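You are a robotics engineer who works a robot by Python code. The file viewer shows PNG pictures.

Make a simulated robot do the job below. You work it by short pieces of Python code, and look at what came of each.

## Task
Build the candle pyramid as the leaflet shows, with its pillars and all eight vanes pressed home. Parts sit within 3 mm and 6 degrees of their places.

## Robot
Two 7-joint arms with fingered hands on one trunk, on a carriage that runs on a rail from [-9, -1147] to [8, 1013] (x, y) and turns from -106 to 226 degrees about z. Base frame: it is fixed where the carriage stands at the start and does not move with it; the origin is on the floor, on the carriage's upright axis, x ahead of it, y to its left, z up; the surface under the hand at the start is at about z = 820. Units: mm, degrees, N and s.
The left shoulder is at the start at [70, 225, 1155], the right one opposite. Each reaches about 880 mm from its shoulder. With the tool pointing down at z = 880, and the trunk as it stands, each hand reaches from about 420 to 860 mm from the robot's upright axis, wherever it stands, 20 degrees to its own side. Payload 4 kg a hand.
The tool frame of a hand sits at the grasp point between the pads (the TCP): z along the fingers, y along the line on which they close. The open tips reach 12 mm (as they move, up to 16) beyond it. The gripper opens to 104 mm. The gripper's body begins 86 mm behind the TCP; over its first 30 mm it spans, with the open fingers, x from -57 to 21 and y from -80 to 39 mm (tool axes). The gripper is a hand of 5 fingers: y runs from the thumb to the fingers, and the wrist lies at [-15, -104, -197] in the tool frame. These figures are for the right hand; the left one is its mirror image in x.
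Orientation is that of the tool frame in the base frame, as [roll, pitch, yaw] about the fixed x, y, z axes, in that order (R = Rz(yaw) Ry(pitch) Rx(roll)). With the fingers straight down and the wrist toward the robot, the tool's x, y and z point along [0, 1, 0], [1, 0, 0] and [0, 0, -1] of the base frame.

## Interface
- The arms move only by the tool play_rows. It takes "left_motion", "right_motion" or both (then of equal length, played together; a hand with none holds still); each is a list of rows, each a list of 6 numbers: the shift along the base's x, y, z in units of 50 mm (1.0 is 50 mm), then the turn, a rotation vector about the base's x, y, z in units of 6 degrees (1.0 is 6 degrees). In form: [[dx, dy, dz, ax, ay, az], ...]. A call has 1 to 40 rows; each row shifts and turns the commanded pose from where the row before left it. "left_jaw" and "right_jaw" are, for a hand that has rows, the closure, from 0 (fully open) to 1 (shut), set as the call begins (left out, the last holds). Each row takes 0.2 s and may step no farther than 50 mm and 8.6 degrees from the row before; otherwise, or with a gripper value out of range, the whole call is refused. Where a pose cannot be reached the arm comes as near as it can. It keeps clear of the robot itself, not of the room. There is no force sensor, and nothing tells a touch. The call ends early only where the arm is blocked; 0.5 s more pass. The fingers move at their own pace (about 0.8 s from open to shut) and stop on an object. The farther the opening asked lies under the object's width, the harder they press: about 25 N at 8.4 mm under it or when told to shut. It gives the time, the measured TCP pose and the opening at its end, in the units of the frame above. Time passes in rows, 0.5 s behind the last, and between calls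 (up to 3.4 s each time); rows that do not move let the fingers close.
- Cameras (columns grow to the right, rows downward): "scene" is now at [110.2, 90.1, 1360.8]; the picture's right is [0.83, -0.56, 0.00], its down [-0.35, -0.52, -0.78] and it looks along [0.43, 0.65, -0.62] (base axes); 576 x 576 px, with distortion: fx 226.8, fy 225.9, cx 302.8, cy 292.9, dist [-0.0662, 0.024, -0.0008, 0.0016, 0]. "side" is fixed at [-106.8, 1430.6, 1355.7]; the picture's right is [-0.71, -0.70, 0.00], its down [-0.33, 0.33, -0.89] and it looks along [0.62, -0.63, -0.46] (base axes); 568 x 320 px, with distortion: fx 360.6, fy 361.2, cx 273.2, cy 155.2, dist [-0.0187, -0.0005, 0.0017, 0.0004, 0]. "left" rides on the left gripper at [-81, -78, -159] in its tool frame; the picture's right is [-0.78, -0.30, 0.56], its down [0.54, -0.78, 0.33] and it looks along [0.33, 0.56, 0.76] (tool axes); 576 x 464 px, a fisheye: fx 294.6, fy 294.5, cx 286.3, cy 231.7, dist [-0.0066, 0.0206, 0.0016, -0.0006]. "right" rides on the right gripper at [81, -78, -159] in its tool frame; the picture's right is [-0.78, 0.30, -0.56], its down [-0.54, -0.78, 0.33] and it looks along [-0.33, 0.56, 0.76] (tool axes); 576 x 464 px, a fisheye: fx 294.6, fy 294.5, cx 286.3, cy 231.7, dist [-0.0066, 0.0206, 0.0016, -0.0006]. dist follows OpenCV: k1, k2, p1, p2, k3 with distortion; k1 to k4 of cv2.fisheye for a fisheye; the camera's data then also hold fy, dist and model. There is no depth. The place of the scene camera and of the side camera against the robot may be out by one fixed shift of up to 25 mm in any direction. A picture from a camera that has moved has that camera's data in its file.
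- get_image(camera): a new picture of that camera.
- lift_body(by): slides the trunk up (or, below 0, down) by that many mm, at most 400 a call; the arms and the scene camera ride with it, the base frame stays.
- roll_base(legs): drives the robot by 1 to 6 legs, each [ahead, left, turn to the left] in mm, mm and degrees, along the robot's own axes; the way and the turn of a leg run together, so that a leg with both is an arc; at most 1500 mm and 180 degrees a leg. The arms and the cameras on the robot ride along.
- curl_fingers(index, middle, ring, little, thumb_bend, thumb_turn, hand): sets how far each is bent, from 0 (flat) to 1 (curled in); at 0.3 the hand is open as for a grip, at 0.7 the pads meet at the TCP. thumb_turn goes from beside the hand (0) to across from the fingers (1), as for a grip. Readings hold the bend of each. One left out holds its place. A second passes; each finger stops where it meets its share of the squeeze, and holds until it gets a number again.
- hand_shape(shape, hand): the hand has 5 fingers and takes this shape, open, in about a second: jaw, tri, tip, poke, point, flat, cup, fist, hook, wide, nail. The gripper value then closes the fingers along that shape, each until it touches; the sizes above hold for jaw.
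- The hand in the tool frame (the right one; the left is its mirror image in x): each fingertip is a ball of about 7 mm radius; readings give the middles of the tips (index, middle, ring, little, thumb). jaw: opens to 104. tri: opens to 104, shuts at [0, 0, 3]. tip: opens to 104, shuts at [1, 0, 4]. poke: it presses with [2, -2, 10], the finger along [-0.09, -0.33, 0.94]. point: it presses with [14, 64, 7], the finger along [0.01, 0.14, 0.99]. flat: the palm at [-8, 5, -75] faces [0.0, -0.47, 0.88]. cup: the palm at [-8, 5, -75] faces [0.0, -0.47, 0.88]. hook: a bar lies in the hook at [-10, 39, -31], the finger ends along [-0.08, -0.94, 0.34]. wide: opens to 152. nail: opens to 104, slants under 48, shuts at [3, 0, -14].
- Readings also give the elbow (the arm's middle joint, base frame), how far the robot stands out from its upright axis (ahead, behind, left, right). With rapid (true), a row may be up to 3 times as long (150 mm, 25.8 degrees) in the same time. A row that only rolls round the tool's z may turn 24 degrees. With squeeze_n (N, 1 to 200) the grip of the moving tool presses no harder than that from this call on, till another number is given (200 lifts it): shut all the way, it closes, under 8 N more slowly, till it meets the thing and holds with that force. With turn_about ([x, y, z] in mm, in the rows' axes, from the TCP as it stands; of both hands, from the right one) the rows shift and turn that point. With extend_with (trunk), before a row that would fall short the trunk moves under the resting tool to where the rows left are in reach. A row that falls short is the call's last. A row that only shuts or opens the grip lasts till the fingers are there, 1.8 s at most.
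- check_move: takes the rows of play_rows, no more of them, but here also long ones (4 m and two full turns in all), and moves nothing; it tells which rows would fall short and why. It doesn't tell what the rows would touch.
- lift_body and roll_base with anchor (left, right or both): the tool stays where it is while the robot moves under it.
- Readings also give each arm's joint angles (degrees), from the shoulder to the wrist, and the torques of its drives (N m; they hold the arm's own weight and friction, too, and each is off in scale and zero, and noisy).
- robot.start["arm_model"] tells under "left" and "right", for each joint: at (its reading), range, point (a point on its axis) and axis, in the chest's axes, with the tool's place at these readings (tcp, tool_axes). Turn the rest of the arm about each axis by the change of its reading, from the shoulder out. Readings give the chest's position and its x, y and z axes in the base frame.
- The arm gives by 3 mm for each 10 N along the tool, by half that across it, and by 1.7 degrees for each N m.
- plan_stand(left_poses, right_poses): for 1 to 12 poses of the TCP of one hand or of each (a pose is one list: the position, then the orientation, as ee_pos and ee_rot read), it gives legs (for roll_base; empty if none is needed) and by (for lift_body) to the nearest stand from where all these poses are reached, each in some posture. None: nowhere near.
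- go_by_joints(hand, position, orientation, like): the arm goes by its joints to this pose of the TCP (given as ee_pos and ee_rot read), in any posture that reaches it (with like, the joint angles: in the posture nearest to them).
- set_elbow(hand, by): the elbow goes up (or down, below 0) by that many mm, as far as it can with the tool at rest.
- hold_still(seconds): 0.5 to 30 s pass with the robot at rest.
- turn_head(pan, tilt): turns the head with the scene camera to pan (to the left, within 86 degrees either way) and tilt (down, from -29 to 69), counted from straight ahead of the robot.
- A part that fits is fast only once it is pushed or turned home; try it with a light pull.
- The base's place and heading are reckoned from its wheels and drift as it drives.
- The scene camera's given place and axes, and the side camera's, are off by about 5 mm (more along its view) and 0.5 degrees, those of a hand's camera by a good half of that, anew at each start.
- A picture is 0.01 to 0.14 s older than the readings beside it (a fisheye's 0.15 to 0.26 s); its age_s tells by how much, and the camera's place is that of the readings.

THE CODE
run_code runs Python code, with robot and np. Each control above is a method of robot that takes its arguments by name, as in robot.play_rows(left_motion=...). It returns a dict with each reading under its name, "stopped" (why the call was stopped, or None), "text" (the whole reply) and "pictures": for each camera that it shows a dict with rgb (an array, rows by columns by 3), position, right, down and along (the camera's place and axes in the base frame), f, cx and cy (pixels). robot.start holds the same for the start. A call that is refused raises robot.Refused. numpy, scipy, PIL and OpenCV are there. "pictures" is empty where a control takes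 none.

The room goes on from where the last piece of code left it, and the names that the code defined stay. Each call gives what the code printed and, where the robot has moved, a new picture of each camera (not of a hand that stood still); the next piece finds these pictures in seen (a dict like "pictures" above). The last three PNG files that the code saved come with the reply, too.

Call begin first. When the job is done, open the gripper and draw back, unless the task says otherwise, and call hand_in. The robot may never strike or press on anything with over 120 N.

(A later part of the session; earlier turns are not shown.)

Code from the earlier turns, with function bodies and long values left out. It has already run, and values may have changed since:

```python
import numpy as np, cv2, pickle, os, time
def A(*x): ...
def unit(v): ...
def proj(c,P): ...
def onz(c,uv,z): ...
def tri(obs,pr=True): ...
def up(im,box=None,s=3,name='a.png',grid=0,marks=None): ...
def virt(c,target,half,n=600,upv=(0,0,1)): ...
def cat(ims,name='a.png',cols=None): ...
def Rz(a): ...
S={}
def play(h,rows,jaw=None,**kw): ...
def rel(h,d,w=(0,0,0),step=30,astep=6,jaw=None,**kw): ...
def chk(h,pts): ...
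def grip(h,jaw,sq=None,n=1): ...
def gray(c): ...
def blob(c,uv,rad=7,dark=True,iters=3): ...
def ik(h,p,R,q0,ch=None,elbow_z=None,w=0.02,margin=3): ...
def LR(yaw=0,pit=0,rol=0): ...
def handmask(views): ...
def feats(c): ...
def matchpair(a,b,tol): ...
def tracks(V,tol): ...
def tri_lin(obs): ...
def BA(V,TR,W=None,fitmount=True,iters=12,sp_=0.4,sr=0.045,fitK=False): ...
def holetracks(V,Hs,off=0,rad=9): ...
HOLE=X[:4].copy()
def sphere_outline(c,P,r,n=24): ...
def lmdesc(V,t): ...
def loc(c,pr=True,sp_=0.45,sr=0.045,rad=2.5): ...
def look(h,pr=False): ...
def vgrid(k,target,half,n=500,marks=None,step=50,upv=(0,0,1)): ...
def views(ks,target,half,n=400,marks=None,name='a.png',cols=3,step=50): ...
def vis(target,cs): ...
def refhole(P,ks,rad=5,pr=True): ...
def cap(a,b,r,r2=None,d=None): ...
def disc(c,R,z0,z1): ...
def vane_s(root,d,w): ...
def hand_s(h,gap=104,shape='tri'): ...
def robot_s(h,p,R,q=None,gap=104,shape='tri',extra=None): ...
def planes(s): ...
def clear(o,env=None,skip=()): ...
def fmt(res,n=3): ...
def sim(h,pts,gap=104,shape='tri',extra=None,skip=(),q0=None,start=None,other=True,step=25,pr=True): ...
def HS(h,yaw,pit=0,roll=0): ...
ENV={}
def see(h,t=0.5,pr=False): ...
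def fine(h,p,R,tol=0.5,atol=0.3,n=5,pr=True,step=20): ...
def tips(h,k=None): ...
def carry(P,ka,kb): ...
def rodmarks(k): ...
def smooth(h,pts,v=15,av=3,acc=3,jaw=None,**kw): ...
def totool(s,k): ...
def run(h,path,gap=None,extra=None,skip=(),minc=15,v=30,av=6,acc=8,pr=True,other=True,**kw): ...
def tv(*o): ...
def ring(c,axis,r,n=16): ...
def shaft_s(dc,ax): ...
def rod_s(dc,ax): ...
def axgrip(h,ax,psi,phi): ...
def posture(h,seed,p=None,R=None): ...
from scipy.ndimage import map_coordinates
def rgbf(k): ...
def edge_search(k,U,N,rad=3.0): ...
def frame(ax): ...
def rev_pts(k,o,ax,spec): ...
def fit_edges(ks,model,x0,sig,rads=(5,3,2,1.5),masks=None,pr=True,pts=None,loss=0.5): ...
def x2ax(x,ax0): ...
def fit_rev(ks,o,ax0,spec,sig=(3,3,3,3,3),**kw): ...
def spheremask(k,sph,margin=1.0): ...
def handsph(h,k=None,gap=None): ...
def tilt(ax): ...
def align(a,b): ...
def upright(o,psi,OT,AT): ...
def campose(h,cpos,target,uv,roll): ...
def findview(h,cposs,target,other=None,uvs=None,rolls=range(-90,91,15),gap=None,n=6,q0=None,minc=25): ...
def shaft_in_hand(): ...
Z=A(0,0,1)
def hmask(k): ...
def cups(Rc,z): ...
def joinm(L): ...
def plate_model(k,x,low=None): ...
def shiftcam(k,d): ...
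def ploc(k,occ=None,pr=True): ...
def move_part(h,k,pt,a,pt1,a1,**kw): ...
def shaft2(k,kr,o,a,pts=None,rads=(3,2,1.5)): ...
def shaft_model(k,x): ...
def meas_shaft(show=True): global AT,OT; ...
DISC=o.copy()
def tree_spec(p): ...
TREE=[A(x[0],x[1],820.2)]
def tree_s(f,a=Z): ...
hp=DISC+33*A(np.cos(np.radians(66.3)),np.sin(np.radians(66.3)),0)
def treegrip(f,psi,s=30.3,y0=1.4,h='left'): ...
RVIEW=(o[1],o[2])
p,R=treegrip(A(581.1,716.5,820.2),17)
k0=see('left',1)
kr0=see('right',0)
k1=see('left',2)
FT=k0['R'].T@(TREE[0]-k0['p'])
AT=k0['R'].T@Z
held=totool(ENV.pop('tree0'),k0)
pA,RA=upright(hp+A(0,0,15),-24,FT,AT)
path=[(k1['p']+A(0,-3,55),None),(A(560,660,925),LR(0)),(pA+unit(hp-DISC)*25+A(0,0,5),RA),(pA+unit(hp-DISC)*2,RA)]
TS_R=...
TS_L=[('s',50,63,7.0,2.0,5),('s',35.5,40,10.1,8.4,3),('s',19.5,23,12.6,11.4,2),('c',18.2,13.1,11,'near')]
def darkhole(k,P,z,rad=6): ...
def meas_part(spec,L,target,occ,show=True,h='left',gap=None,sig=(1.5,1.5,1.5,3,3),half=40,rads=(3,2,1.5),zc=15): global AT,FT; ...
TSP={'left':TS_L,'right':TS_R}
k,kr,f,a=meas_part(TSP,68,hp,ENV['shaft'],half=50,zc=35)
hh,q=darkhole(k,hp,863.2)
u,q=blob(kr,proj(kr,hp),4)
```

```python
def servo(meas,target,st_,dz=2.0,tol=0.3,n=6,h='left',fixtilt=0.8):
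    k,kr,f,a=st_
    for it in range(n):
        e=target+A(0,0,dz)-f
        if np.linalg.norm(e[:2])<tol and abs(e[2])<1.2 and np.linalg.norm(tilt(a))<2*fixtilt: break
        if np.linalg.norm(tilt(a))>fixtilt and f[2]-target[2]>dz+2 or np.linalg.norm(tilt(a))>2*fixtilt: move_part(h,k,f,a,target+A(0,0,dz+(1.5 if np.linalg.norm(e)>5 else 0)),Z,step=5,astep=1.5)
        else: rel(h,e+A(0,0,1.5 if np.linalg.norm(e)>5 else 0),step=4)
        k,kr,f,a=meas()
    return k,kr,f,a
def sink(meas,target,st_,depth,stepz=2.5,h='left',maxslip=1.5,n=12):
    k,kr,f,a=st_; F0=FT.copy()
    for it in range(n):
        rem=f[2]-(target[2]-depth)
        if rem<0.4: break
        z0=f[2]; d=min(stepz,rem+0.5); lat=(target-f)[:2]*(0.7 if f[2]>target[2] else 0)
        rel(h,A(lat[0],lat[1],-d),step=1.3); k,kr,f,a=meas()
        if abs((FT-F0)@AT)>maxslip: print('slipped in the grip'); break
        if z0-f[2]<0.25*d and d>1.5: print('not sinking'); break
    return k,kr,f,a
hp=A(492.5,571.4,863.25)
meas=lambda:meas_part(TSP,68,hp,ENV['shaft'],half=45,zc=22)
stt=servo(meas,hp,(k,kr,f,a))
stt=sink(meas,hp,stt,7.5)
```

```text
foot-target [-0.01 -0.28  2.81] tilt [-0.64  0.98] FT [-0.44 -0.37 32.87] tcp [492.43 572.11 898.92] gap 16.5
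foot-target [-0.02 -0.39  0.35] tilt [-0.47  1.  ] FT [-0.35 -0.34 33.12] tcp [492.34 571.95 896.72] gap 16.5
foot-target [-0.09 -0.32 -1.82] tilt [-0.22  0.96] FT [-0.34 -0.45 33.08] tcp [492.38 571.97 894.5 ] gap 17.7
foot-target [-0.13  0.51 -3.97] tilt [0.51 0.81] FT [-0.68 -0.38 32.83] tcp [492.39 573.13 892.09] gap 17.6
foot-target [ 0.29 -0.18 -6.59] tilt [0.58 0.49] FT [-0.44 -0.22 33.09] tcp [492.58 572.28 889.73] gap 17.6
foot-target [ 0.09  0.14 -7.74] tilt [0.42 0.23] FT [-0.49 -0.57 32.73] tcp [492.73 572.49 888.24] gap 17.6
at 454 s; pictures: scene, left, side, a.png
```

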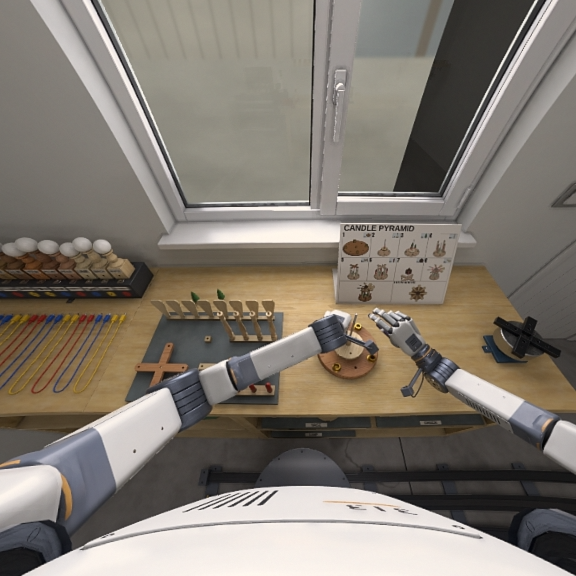

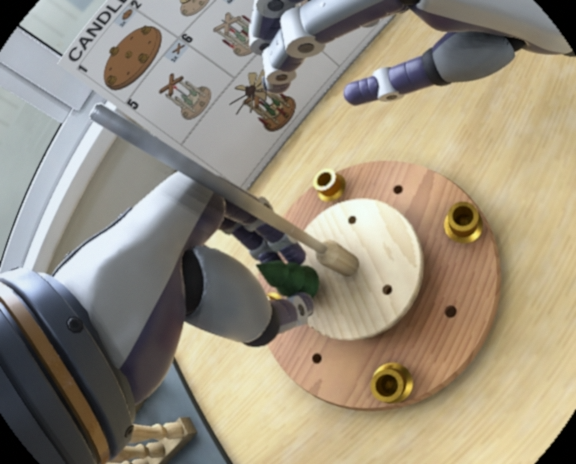

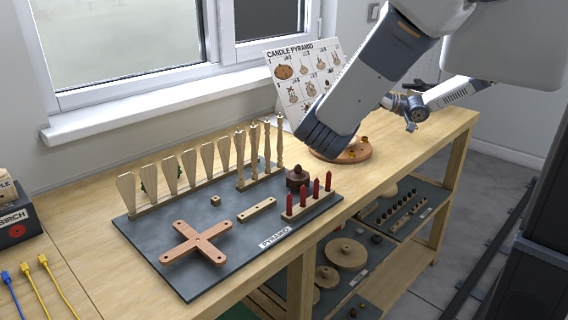

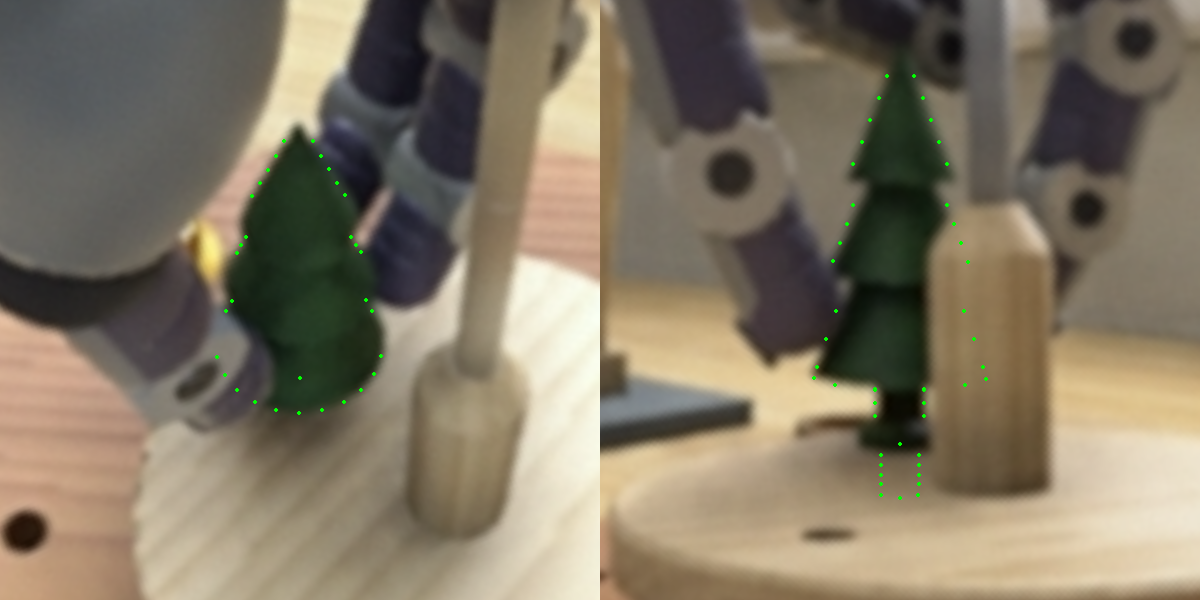

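```python
k=stt[0]
def arcpath(k,ang,n=None,c=None):
    c=DISC if c is None else c; n=n or int(abs(ang)/6)+1; out=[]
    for t in np.linspace(0,ang,n+1)[1:]:
        Q=Rz(t); out.append((c+Q@(k['p']-c),Q@k['R']))
    return out
DISC=A(479.18,541.5,863.25)
pth=arcpath(k,-86,6)
RPARK=(A(470,370,960),RVIEW[1])
OR=robot_s('right',*RPARK,ik('right',*RPARK,S['right_joint angles'])[0],42)
sim('left',pth,gap=22,other=OR); chk('left',pth)
```

```text
[500. 568. 888.] q [ 37.   6. -71.  81.  17. -56.  33.] mg 27  elb [ 283.  937. 1097.] | palm-shaft 9; thumb-shaft 15; fing-shaft 15
[506. 562. 888.] q [ 42.   7. -74.  77.  33. -49.  16.] mg 29  elb [ 307.  943. 1118.] | palm-shaft 9; fing-shaft 15; thumb-shaft 15
[510. 555. 888.] q [ 48.   6. -78.  71.  53. -44.  -6.] mg 29  elb [ 329.  937. 1140.] | palm-shaft 9; fing-shaft 15; thumb-shaft 15
[513. 547. 888.] q [ 51.   2. -79.  62.  72. -45. -32.] mg 25  elb [ 342.  918. 1155.] | palm-shaft 9; fing-shaft 15; thumb-shaft 15
[513. 538. 888.] q [ 53.  -3. -78.  51.  85. -52. -56.] mg 20  elb [ 347.  887. 1165.] | palm-shaft 9; fing-shaft 15; thumb-shaft 15
[511. 530. 888.] q [ 55. -11. -75.  37.  92. -61. -78.] mg 12  elb [ 349.  842. 1180.] | palm-shaft 9; fing-shaft 15; thumb-shaft 15
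every row is in reach
left fingertips at the last pose, as now bent (base frame): [[498.0, 518.0, 884.0], [514.0, 512.0, 884.0], [538.0, 529.0, 949.0], [548.0, 525.0, 954.0], [517.0, 545.0, 885.0]]
at 454 s; pictures: scene, side
```

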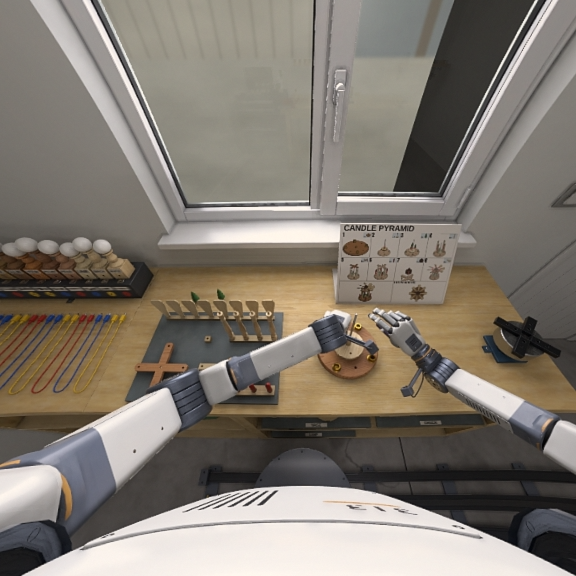

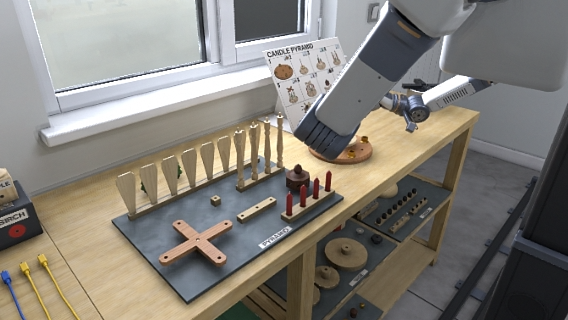

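```python
run('right',[RPARK],pr=False)
rel('left',A(0,0,0.7)); grip('left',0.785,sq=4); k=see('left'); print(S['left_finger_gap'],S['left_fingertips'])
def disc_angle(k,guess):
    """azimuths of the dark holes of the disc"""
    t=np.arange(0,360,1.); P=DISC+33*np.c_[np.cos(np.radians(t)),np.sin(np.radians(t)),0*t]; U=proj(k,P)
    g=map_coordinates(gray(k),[U[:,1],U[:,0]],order=1); out=[]
    for a in guess:
        m=np.abs((t-a+180)%360-180)<25; j=np.where(m)[0][g[m].argmin()]; hh,q=darkhole(k,P[j],DISC[2]); out.append((round(float(np.degrees(np.arctan2(*(hh-DISC)[1::-1]))),1),round(float(np.linalg.norm(hh-DISC)),1),round(float(q),2)))
    return out
def orbit(h,ang,k,step=2.5):
    n=int(abs(ang)/step)+1; w=np.ones(n+2); w[0]=w[-1]=.35; w[1]=w[-2]=.7; w*=ang/w.sum()
    c=DISC-k['p']
    return play(h,[[0,0,0,0,0,float(x/6)] for x in w],turn_about=[float(c[0]),float(c[1]),0.0])
print(disc_angle(k,[-54,186]))
orbit('left',-25,k); k=see('left',1); print(k['p']-DISC,np.linalg.norm((k['p']-DISC)[:2]),disc_angle(k,[-79,161])); kr=see('right',0)
views([k,kr],DISC+A(0,0,30),70,600)
```

```text
21.2 [[-9.2, 17.8, 3.8], [8.9, 17.9, 4.3], [24.8, -7.1, -55.9], [36.7, -7.0, -63.2], [0.3, -19.4, 2.4]]
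[(-52.8, 32.9, 0.72), (-176.0, 33.1, 0.83)]
[25.14 22.67 25.63] 33.852652734434926 [(-69.9, 33.1, 0.77), (168.5, 32.2, 0.8)]
at 462 s; pictures: scene, right, left, side, a.png
```

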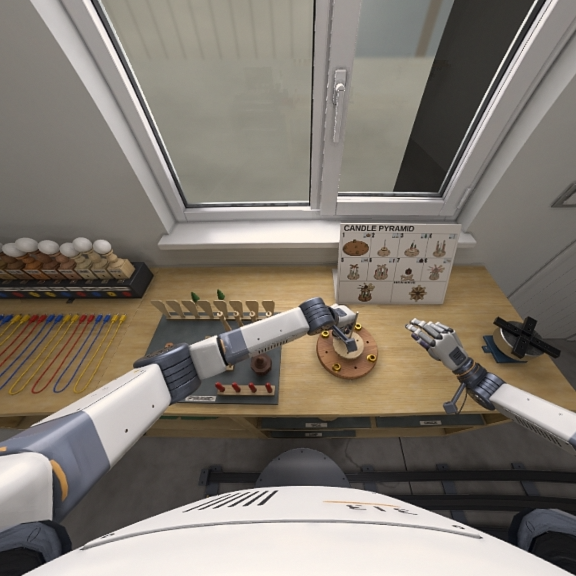

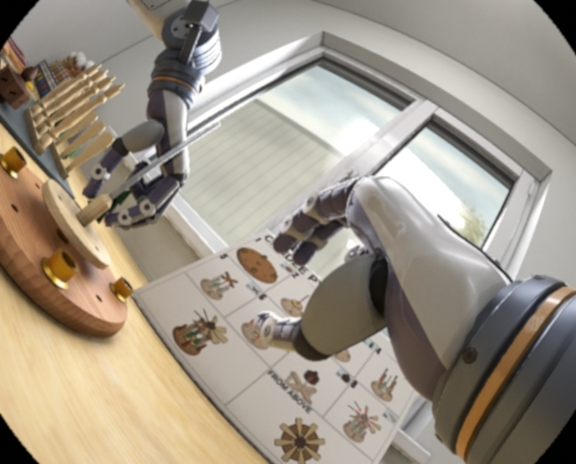

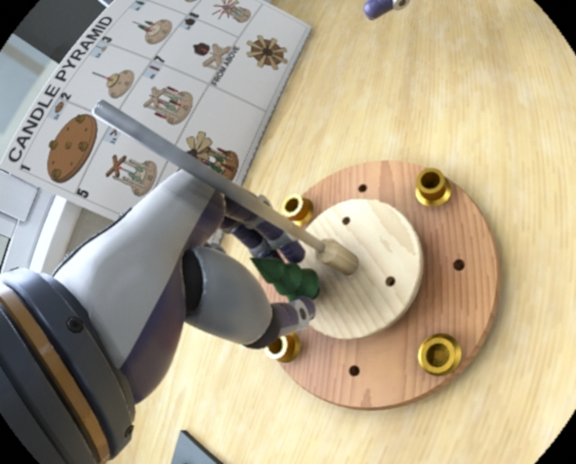

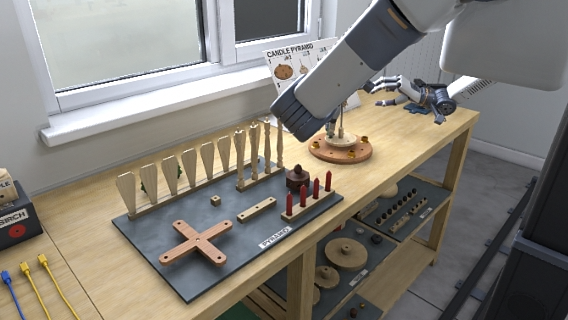

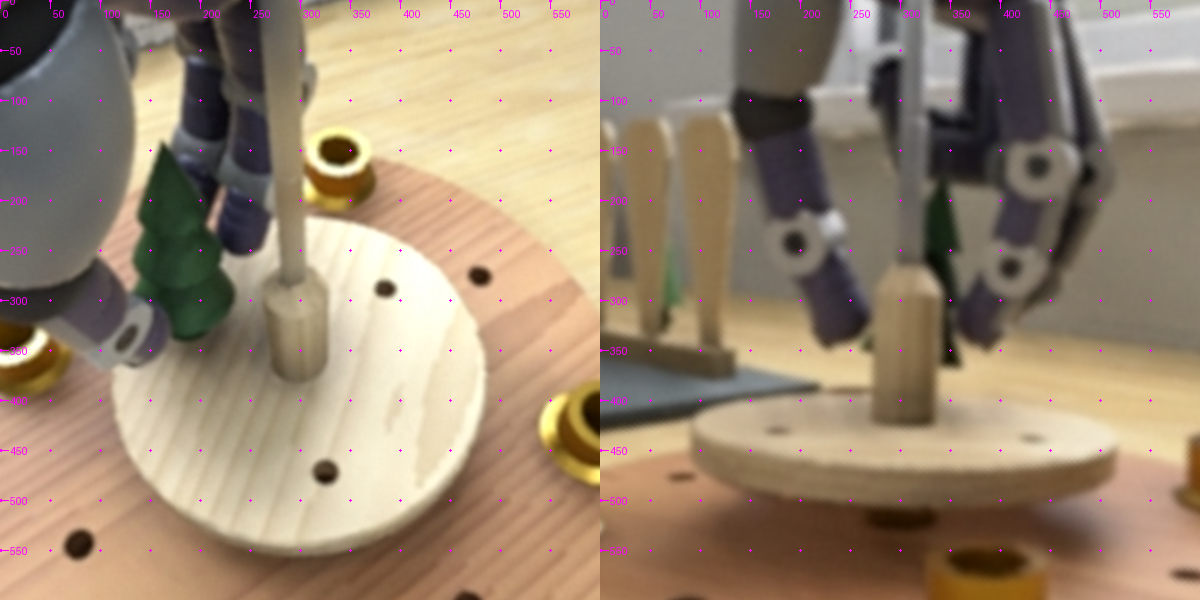

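```python
orbit('left',8,k); k=see('left',1); print(k['p']-DISC,disc_angle(k,[-70,169])); kr=see('right',0)
views([k,kr],DISC+A(0,0,30),70,600)
```

```text
[21.99 26.04 25.94] [(-69.0, 32.9, 0.75), (168.3, 32.7, 0.82)]
at 464 s; pictures: scene, left, side, a.png
```

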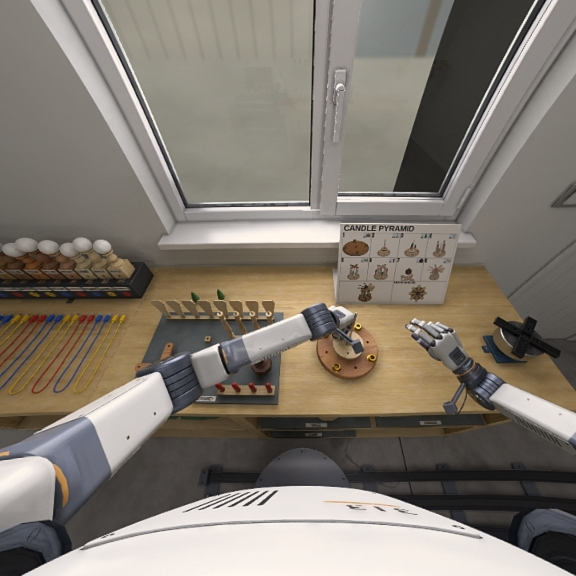

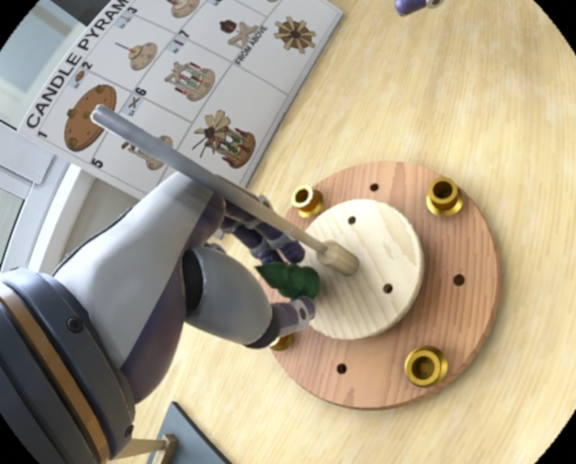

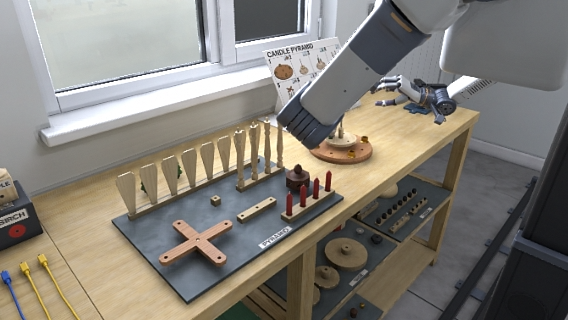

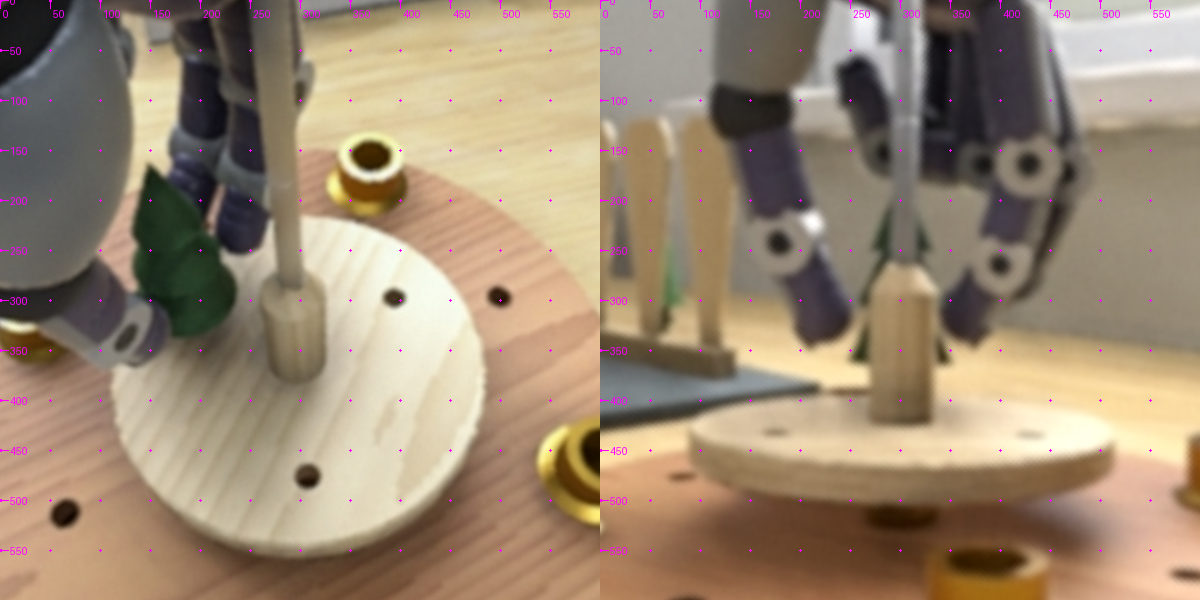

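```python
def disc_az(k,guess):
    r=disc_angle(k,[guess+120,guess-120]); return np.mean([(r[0][0]-120-guess+180)%360-180,(r[1][0]+120-guess+180)%360-180])+guess
az=disc_az(k,50); print(az)
def onaz(az,r=33): return DISC+r*A(np.cos(np.radians(az)),np.sin(np.radians(az)),0)
pg,Rg=upright(onaz(az)-A(0,0,7.5),az-90,A(-0.45,-0.3,33.0),A(0,0,-1.))
k=fine('left',pg,Rg,tol=0.5,n=3)
grip('left',1.0,sq=4); k=see('left'); print(S['left_finger_gap'])
for ang in(-20,-25,-25):
    orbit('left',ang,k); k=see('left'); az=disc_az(k,az+ang); f=k['p']+k['R']@A(-0.45,-0.3,33.0)
    print('az',az,'hand az',np.degrees(np.arctan2(*(f-DISC)[1::-1])),'r',np.linalg.norm((f-DISC)[:2]),'z',f[2]-DISC[2],S['left_finger_gap'])
    e=(onaz(np.degrees(np.arctan2(*(f-DISC)[1::-1])))-A(0,0,7.5))-f
    if np.linalg.norm(e)>0.7: rel('left',e); k=see('left')
kr=see('right',0); views([k,kr],DISC+A(0,0,30),70,600)
```

```text
49.650000000000006
fine left 2 at [500.94 566.51 888.39] err [0.13 0.29 0.36] [ 0.18  0.09 -0.16]
13.3
az 30.599999999999994 hand az 28.29741915923792 r 31.936500579146745 z -7.206785166192617 13.3
az 6.5 hand az 5.626323044472968 r 33.41439205624564 z -7.341525310801899 12.0
az -19.0 hand az -19.133461599151623 r 33.517234767333626 z -7.299171827917121 12.1
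at 479 s; pictures: scene, left, side, a.png
```

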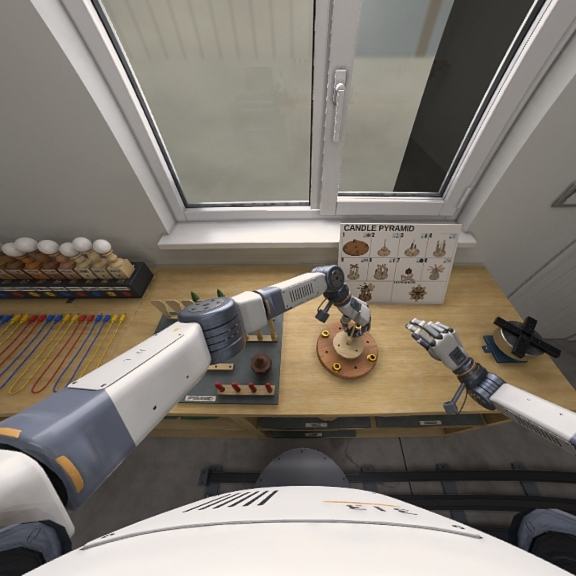

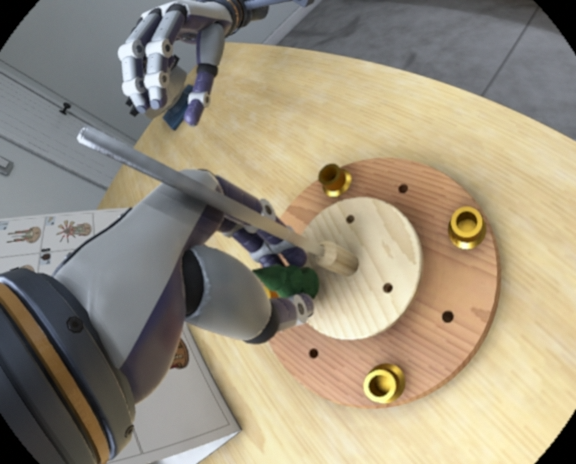

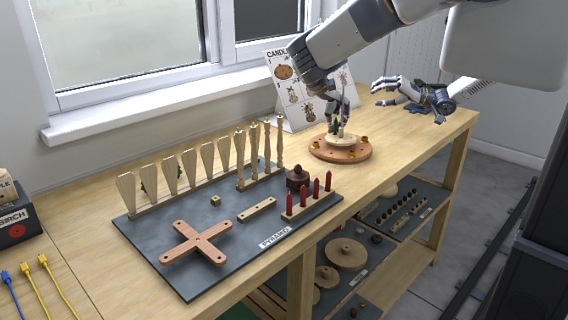

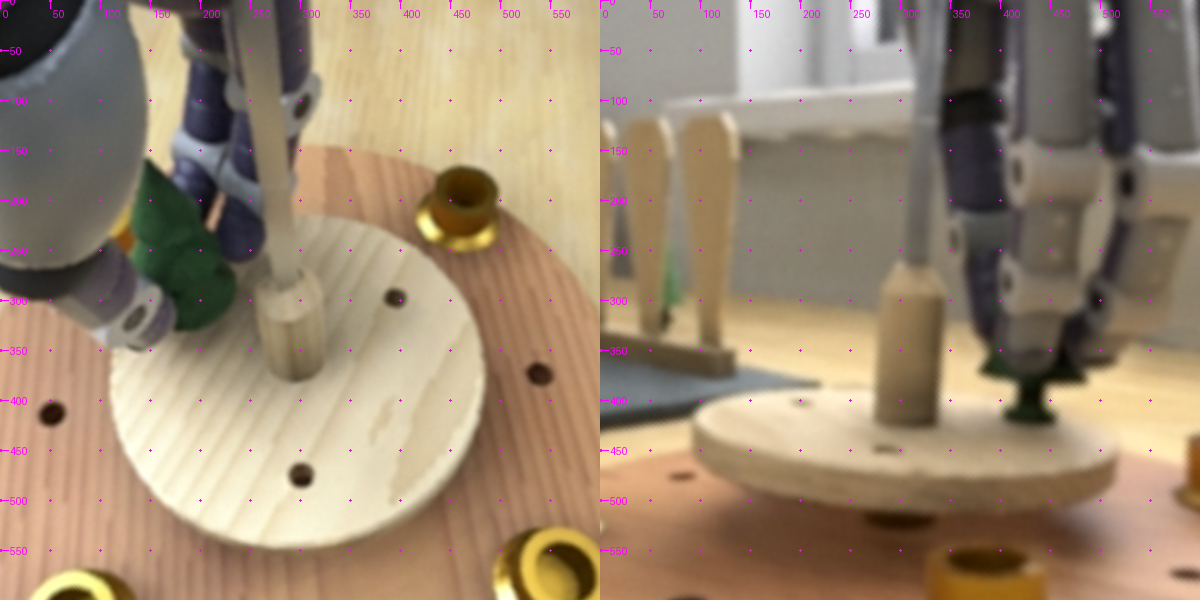

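```python
grip('left',0.79,sq=4); grip('left',0.68); k=see('left')
def leave(k,h='left'):
    return [(k['p']+k['R']@A(4,0,-15),None),(k['p']+k['R']@A(12,0,-55),None),(k['p']+k['R']@A(45,0,-75),None)]
run('left',leave(k),minc=5,v=10,acc=4,pr=False)
ENV['tree0']=tree_s(onaz(-19)-A(0,0,7.5))
run('left',[(A(580,600,1070),LR(-70)),(A(570,720,1090),LR(-25))],minc=15)
k=ploc(see('left'),ENV['shaft']); kr=ploc(see('right',0),ENV['shaft']); az=disc_az(k,-19); print(az)
o,a=fit_rev([k,kr],DISC,Z,{'left':[('c',0,50,40),('s',45,166,2.5,2.5,15)],'right':[('c',0,50,12,'far'),('c',0,50,12,'near'),('s',45,166,2.5,2.5,15)]},rads=(3,2,1.5))
views([k,kr],DISC+A(0,0,50),90,600,marks=np.vstack([DISC+A(0,0,172),onaz(az)+A(0,0,60.5),HOLE]))
```

```text
[ 580.  600. 1070.] q [ 75.  13. -84.  77.  80. -52.  -8.] mg 15  elb [ 398.  980. 1280.] | fing-tree0 61; palm-shaft 61; fing-shaft 62
[ 570.  720. 1090.] q [ 76.  30. -86. 104.  48. -66.  54.] mg 40  elb [ 368. 1077. 1294.] | thumb-pil3 98; fing-shaft 111; fing-pil3 125
fit [ 0.02 -0.12  0.09] sd [0.16 0.18 0.35] n 49 med 0.09
fit [ 0.37 -0.03  0.18] sd [0.25 0.26 0.2 ] n 25 med 0.13
-18.5
fit [479.95 541.57 863.46  -0.49  -0.98] sd [0.22 0.27 0.36 0.16 0.21] n 46 med 0.15
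at 489 s; pictures: scene, left, side, a.png
```

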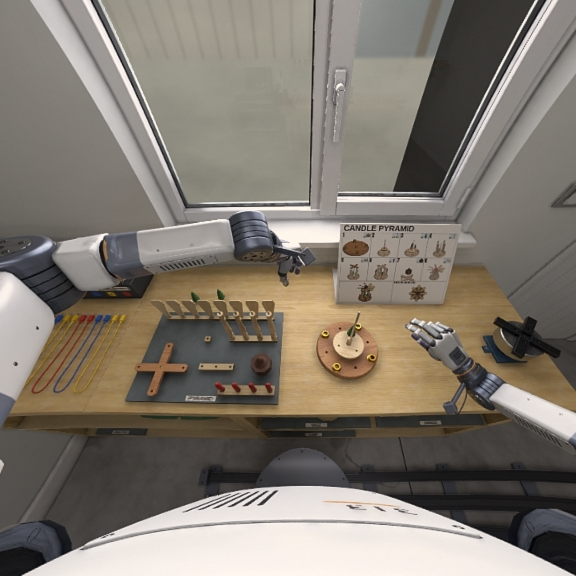

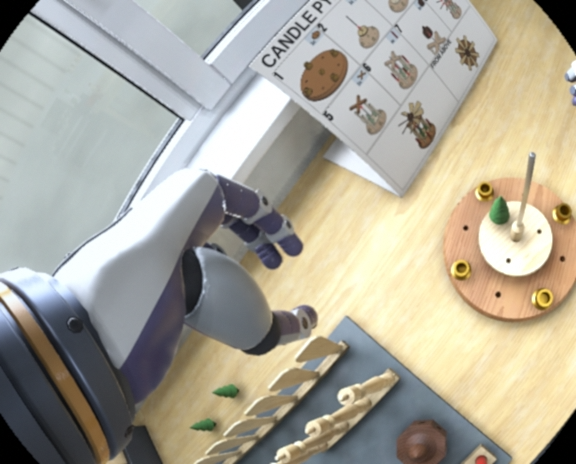

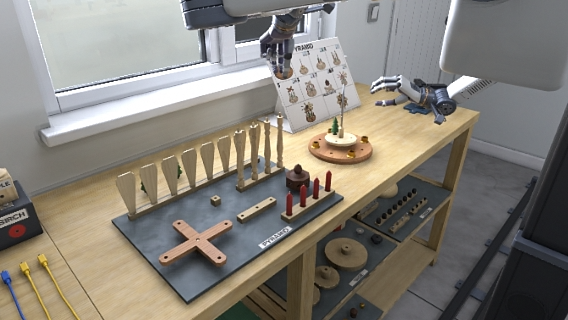

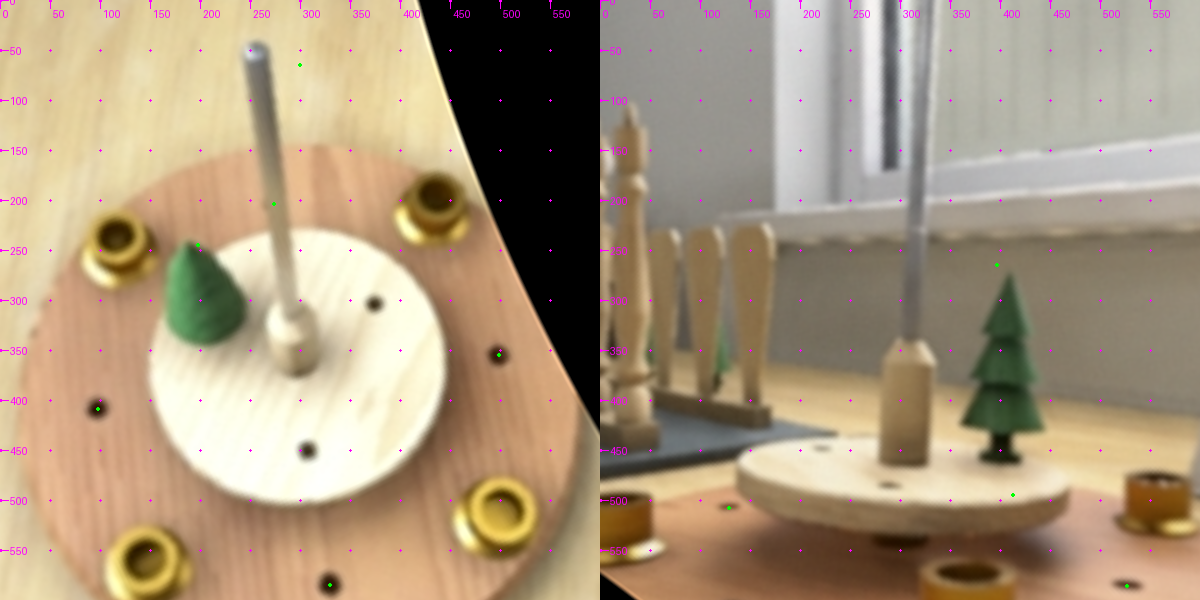

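```python
stop=tv((0,(257,50)),(1,(328,-22))) if False else None
for psi in(-30,-15,0,15):
    p,R=treegrip(TREE[1],psi); print(psi); sim('left',[(A(640,950,1090),R),(p+A(0,0,130),R),(p,R)],gap=33,skip=[('fing','tree1'),('thumb','tree1')])
```

```text
-30
[ 640.  950. 1090.] q [ 80.  53. -89.  89.  79. -46.   8.] mg 41  elb [ 288. 1184. 1328.] | thumb-pil3 90; thumb-pil2 97; thumb-pil1 105
[ 694. 1005.  984.] q [ 69.  44. -86.  62.  94. -37. -19.] mg 58  elb [ 315. 1145. 1275.] | thumb-vane3 72; thumb-vane4 78; thumb-vane2 78
[ 694. 1005.  854.] q [ 56.  30. -78.  36. 106. -32. -45.] mg 34  elb [ 328. 1077. 1200.] | fing-table 23; thumb-table 23; wrist-vane2 26
-15
[ 640.  950. 1090.] q [ 80.  53. -89.  94.  64. -51.  34.] mg 40  elb [ 289. 1183. 1327.] | thumb-pil3 90; thumb-pil2 97; thumb-pil1 105
[ 694. 1004.  984.] q [ 71.  45. -90.  68.  73. -36.  15.] mg 54  elb [ 312. 1151. 1282.] | thumb-vane3 70; thumb-vane4 75; thumb-vane2 79
[ 694. 1004.  854.] q [ 59.  33. -89.  46.  83. -23.  -2.] mg 44  elb [ 325. 1094. 1213.] | wrist-vane3 21; wrist-vane2 23; fing-table 23
0
[ 640.  950. 1090.] q [ 79.  51. -88.  96.  53. -60.  55.] mg 40  elb [ 297. 1176. 1323.] | thumb-pil3 90; thumb-pil2 97; thumb-pil1 105
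[ 694. 1004.  984.] q [ 71.  45. -91.  72.  55. -42.  43.] mg 51  elb [ 314. 1148. 1281.] | thumb-vane3 69; thumb-vane4 72; thumb-vane2 82
[ 694. 1004.  854.] q [ 60.  34. -92.  51.  54. -27.  42.] mg 49  elb [ 326. 1095. 1217.] | wrist-vane3 18; fing-table 23; thumb-table 23
15
[ 640.  950. 1090.] q [ 78.  48. -87.  97.  47. -70.  71.] mg 40  elb [ 310. 1163. 1318.] | thumb-pil3 90; thumb-pil2 97; thumb-pil1 105
[ 694. 1004.  984.] q [ 70.  43. -90.  74.  45. -52.  64.] mg 48  elb [ 321. 1138. 1276.] | thumb-vane3 70; thumb-vane4 71; thumb-vane2 86
[ 694. 1004.  854.] q [ 59.  32. -92.  53.  39. -37.  67.] mg 51  elb [ 330. 1086. 1213.] | wrist-vane3 18; wrist-vane4 20; fing-table 23
at 489 s; pictures: none, as the robot has not moved
```

```python
def pick_tree(i,psi):
    global FT,AT,held
    p,R=treegrip(TREE[i],psi); sk=[('fing','tree%d'%i),('thumb','tree%d'%i)]
    run('left',[(A(640,p[1]-50,1090),R),(p+A(0,0,130),R),(p+A(0,0,50),R)],gap=33,skip=sk,pr=False)
    k=fine('left',p+A(0,0,50),R,tol=0.8,n=2)
    f,a=fit_rev([k],TREE[i],Z,TS_L,sig=(.7,.7,.1,.2,.2),rads=(2,1.5),masks=[spheremask(k,handsph('left',k))]); print('tree off',f-TREE[i])
    I0=vgrid(k,TREE[i]+A(0,0,40),50,450,rev_pts(k,TREE[i],Z,TS_L)[0])[1]
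    assert np.linalg.norm(f-TREE[i])<1.2
    p,R=treegrip((f+TREE[i])/2,psi)
    smooth('left',[(p,R)],v=8,acc=3); k=fine('left',p,R,tol=0.45)
    grip('left',0.77,sq=4); grip('left',1.0,sq=4); k0=see('left'); print(S['left_finger_gap'],S['left_fingertips'])
    FT=k0['R'].T@(TREE[i]-k0['p']); AT=k0['R'].T@Z; held=totool(ENV.pop('tree%d'%i),k0)
    rel('left',A(0,0,8),step=3); k1=see('left',1); print(S['left_finger_gap'])
    f=k1['p']+k1['R']@FT
    cat([I0,vgrid(k1,f+A(0,0,40),50,450,rev_pts(k1,f,Z,TS_L)[0])[1]])
    return k1
k1=pick_tree(1,-25)
```

```text
fine left 2 at [ 693.66 1004.17  903.55] err [ 0.58  0.32 -0.05] [-0.2   0.02 -0.01]
fit [ 695.5  1003.91  820.2     0.04   -0.01] sd [0.29 0.26 0.1  0.19 0.19] n 10 med 0.17
tree off [0. 0. 0.]
fine left 5 at [ 694.33 1003.75  852.68] err [-0.1   0.75  0.82] [-0.18 -0.06 -0.09]
17.5 [[-8.3, 16.1, 3.7], [7.8, 17.4, 4.1], [23.5, -5.9, -61.5], [36.5, -6.4, -66.7], [-0.7, -17.5, 2.1]]
18.2
at 508 s; pictures: scene, left, side, a.png
```

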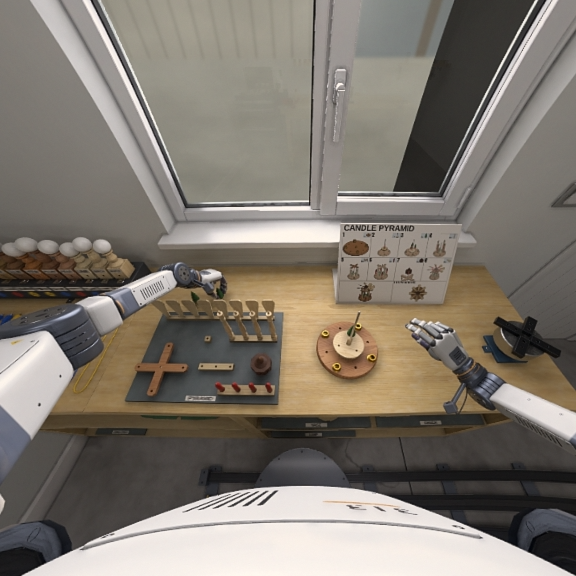

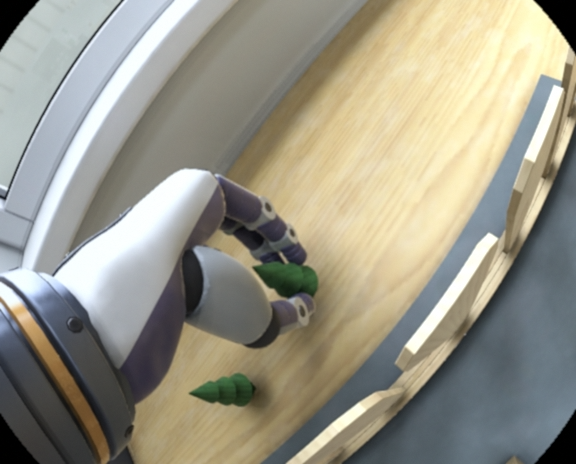

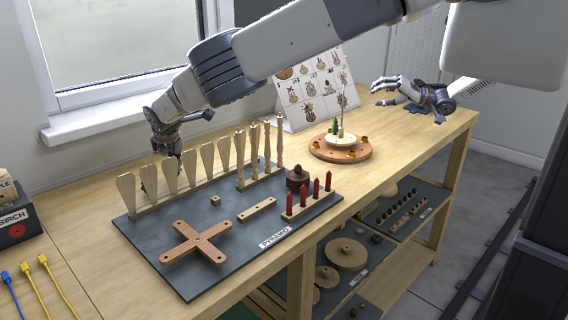

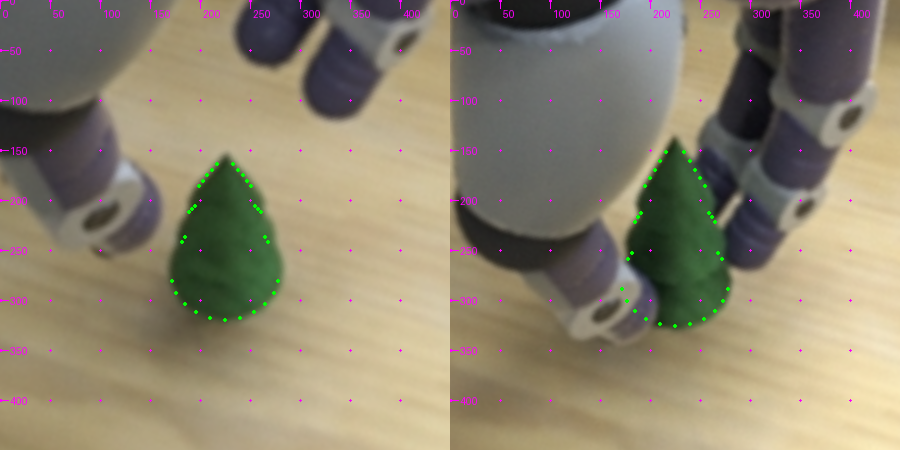

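```python
run('right',[RVIEW],pr=False)
def carry_tree(k1,az):
    hp=onaz(az); pA,RA=upright(hp+A(0,0,18),az-90,FT,AT); out=unit(hp-DISC)
    path=[(k1['p']+A(0,0,150),None),(A(665,800,1030),LR(-15)),(A(600,680,1010),LR(0)),(pA+out*35+A(20,0,35),RA),(pA+out*20+A(0,0,3),RA),(pA+out*3,RA)]
    run('left',path,gap=19,extra=held,minc=6,v=22,av=4,acc=5)
def disc_holes(k,kr,azs,zs=None):
    out=[]
    for az in azs:
        P=onaz(az); u,q=blob(k,proj(k,P),7); u,q=blob(k,u,5); best=None
        for z in np.arange(-4,4.1,0.5):
            Q=onz(k,u,DISC[2]+z); g=map_coordinates(gray(kr),proj(kr,Q)[::-1,None],order=1)[0]
            if best is None or g<best[0]: best=(g,Q)
        u2,q2=blob(kr,proj(kr,best[1]),4); out.append(tri([(k,u),(kr,u2)]))
    return out
carry_tree(k1,101.5)
k,kr,f,a=meas_part(TSP,68,onaz(101.5),np.vstack([ENV['shaft'],ENV['tree0']]),half=60,zc=25)
hs=disc_holes(k,kr,[101.5,221.5])
```

```text
[ 695. 1004. 1011.] q [ 73.  46. -89.  67.  87. -38.  -6.] mg 46  elb [ 311. 1156. 1292.] | held-table 33; thumb-vane3 40; thumb-vane2 47
[ 665.  800. 1030.] q [ 77.  31. -94.  83.  51. -52.  51.] mg 53  elb [ 367. 1082. 1295.] | held-vane7 83; held-vane6 85; thumb-vane6 88
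[ 600.  680. 1010.] q [ 72.  15. -94.  87.  36. -73.  83.] mg 38  elb [ 391.  993. 1263.] | held-vane7 69; thumb-vane7 77; fing-vane7 90
[485. 607. 949.] q [ 62.   2. -99.  90.  26. -91. 106.] mg 24  elb [ 374.  916. 1204.] | palm-shaft 41; thumb-shaft 42; held-shaft 52
[468. 593. 917.] q [  59.   -1. -101.   86.   24.  -90.  108.] mg 22  elb [ 363.  898. 1187.] | held-shaft 22; palm-shaft 27; fing-shaft 35
[471. 576. 914.] q [  59.   -4. -101.   82.   24.  -89.  108.] mg 19  elb [ 360.  881. 1186.] | palm-shaft 10; held-shaft 18; fing-shaft 20
foot-target [-2.24  2.1  19.37] tilt [0.93 0.03] FT [-0.2  -0.46 31.81] tcp [470.78 576.05 914.43] gap 17.5
tri [473.41 573.59 864.6 ] res [-0.11  0.18  0.11  0.15]
tri [454.75 519.47 864.57] res [-0.15  0.21  0.13  0.15]
at 517 s; pictures: scene, right, left, side, a.png
```

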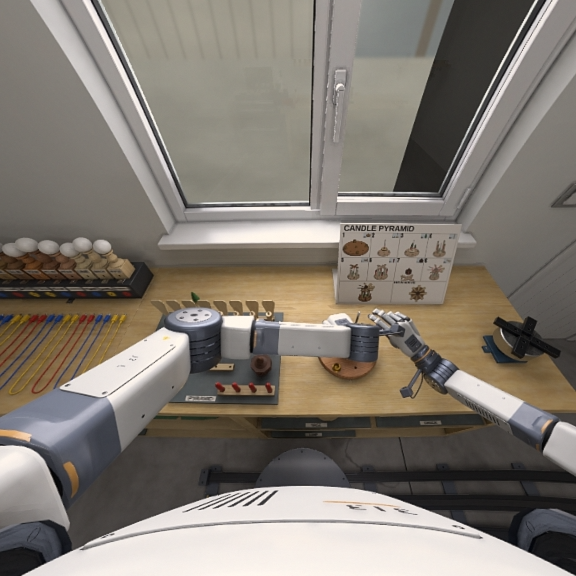

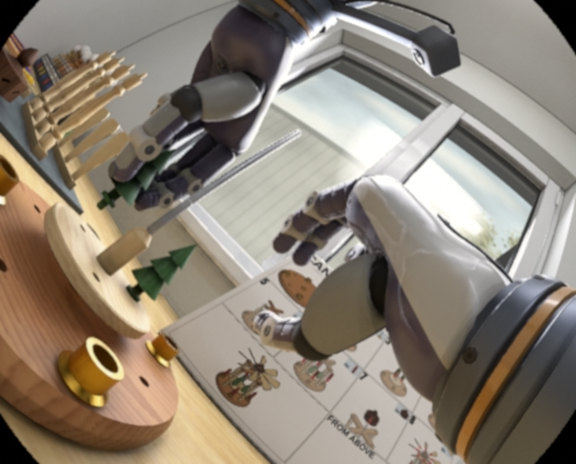

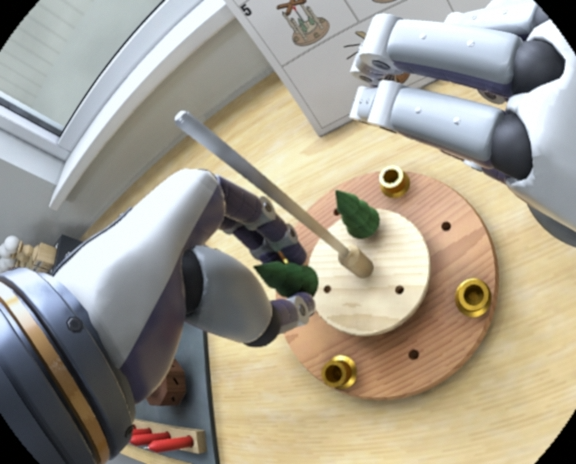

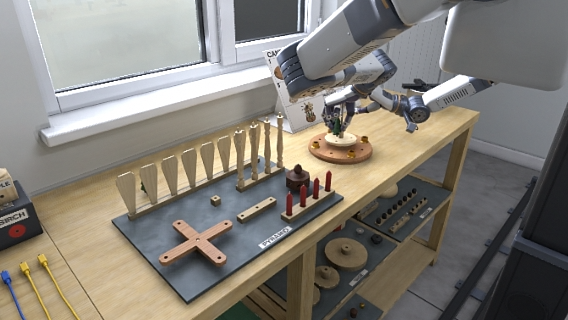

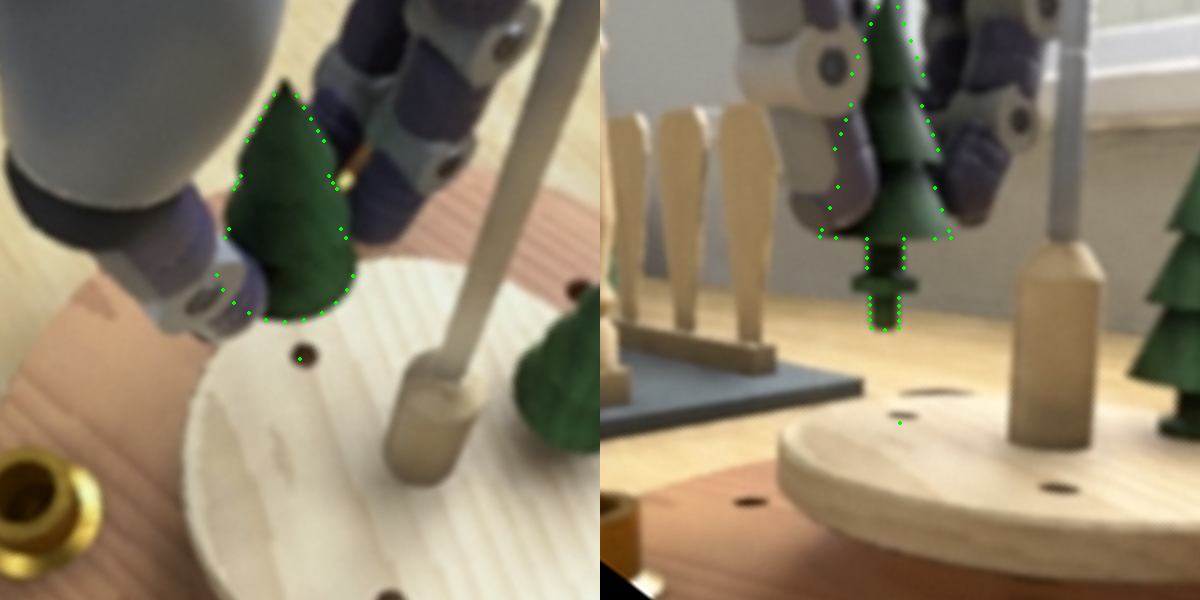

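```python
hp=hs[0]; occ=np.vstack([ENV['shaft'],ENV['tree0']])
meas=lambda:meas_part(TSP,68,hp,occ,half=55,zc=22)
stt=servo(meas,hp,(k,kr,f,a),fixtilt=1.2)
stt=sink(meas,hp,stt,7.7)
```

```text
foot-target [-0.6  -0.25  3.41] tilt [1.98 1.11] FT [-0.6  -0.98 31.87] tcp [473.68 573.96 899.89] gap 18.0
foot-target [0.8  1.06 2.16] tilt [1.09 1.12] FT [-0.36 -0.66 32.01] tcp [474.83 574.97 898.77] gap 15.8
foot-target [-0.57  0.12  1.39] tilt [0.76 0.12] FT [ 0.06 -0.91 31.89] tcp [473.75 573.66 897.87] gap 16.5
foot-target [0.28 0.01 2.35] tilt [1.61 0.82] FT [-0.12 -0.99 31.94] tcp [474.65 573.76 898.88] gap 16.5
foot-target [ 0.07 -0.21  0.18] tilt [1.39 0.72] FT [-0.21 -0.92 31.73] tcp [474.36 573.61 896.51] gap 16.5
foot-target [ 0.15 -0.38 -2.2 ] tilt [1.78 0.72] FT [-0.46 -0.91 31.96] tcp [474.38 573.67 894.36] gap 18.1
foot-target [ 0.16  0.17 -4.24] tilt [1.63 0.19] FT [ 0.23 -0.96 31.72] tcp [474.62 573.55 892.08] gap 18.1
foot-target [-0.49 -0.05 -6.47] tilt [1.74 0.45] FT [ 0.09 -1.   31.66] tcp [473.94 573.48 889.78] gap 18.1
foot-target [-0.85  0.09 -7.57] tilt [ 1.55 -0.38] FT [ 0.23 -1.37 30.8 ] tcp [473.97 573.57 887.82] gap 18.2
at 528 s; pictures: scene, left, side, a.png
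```

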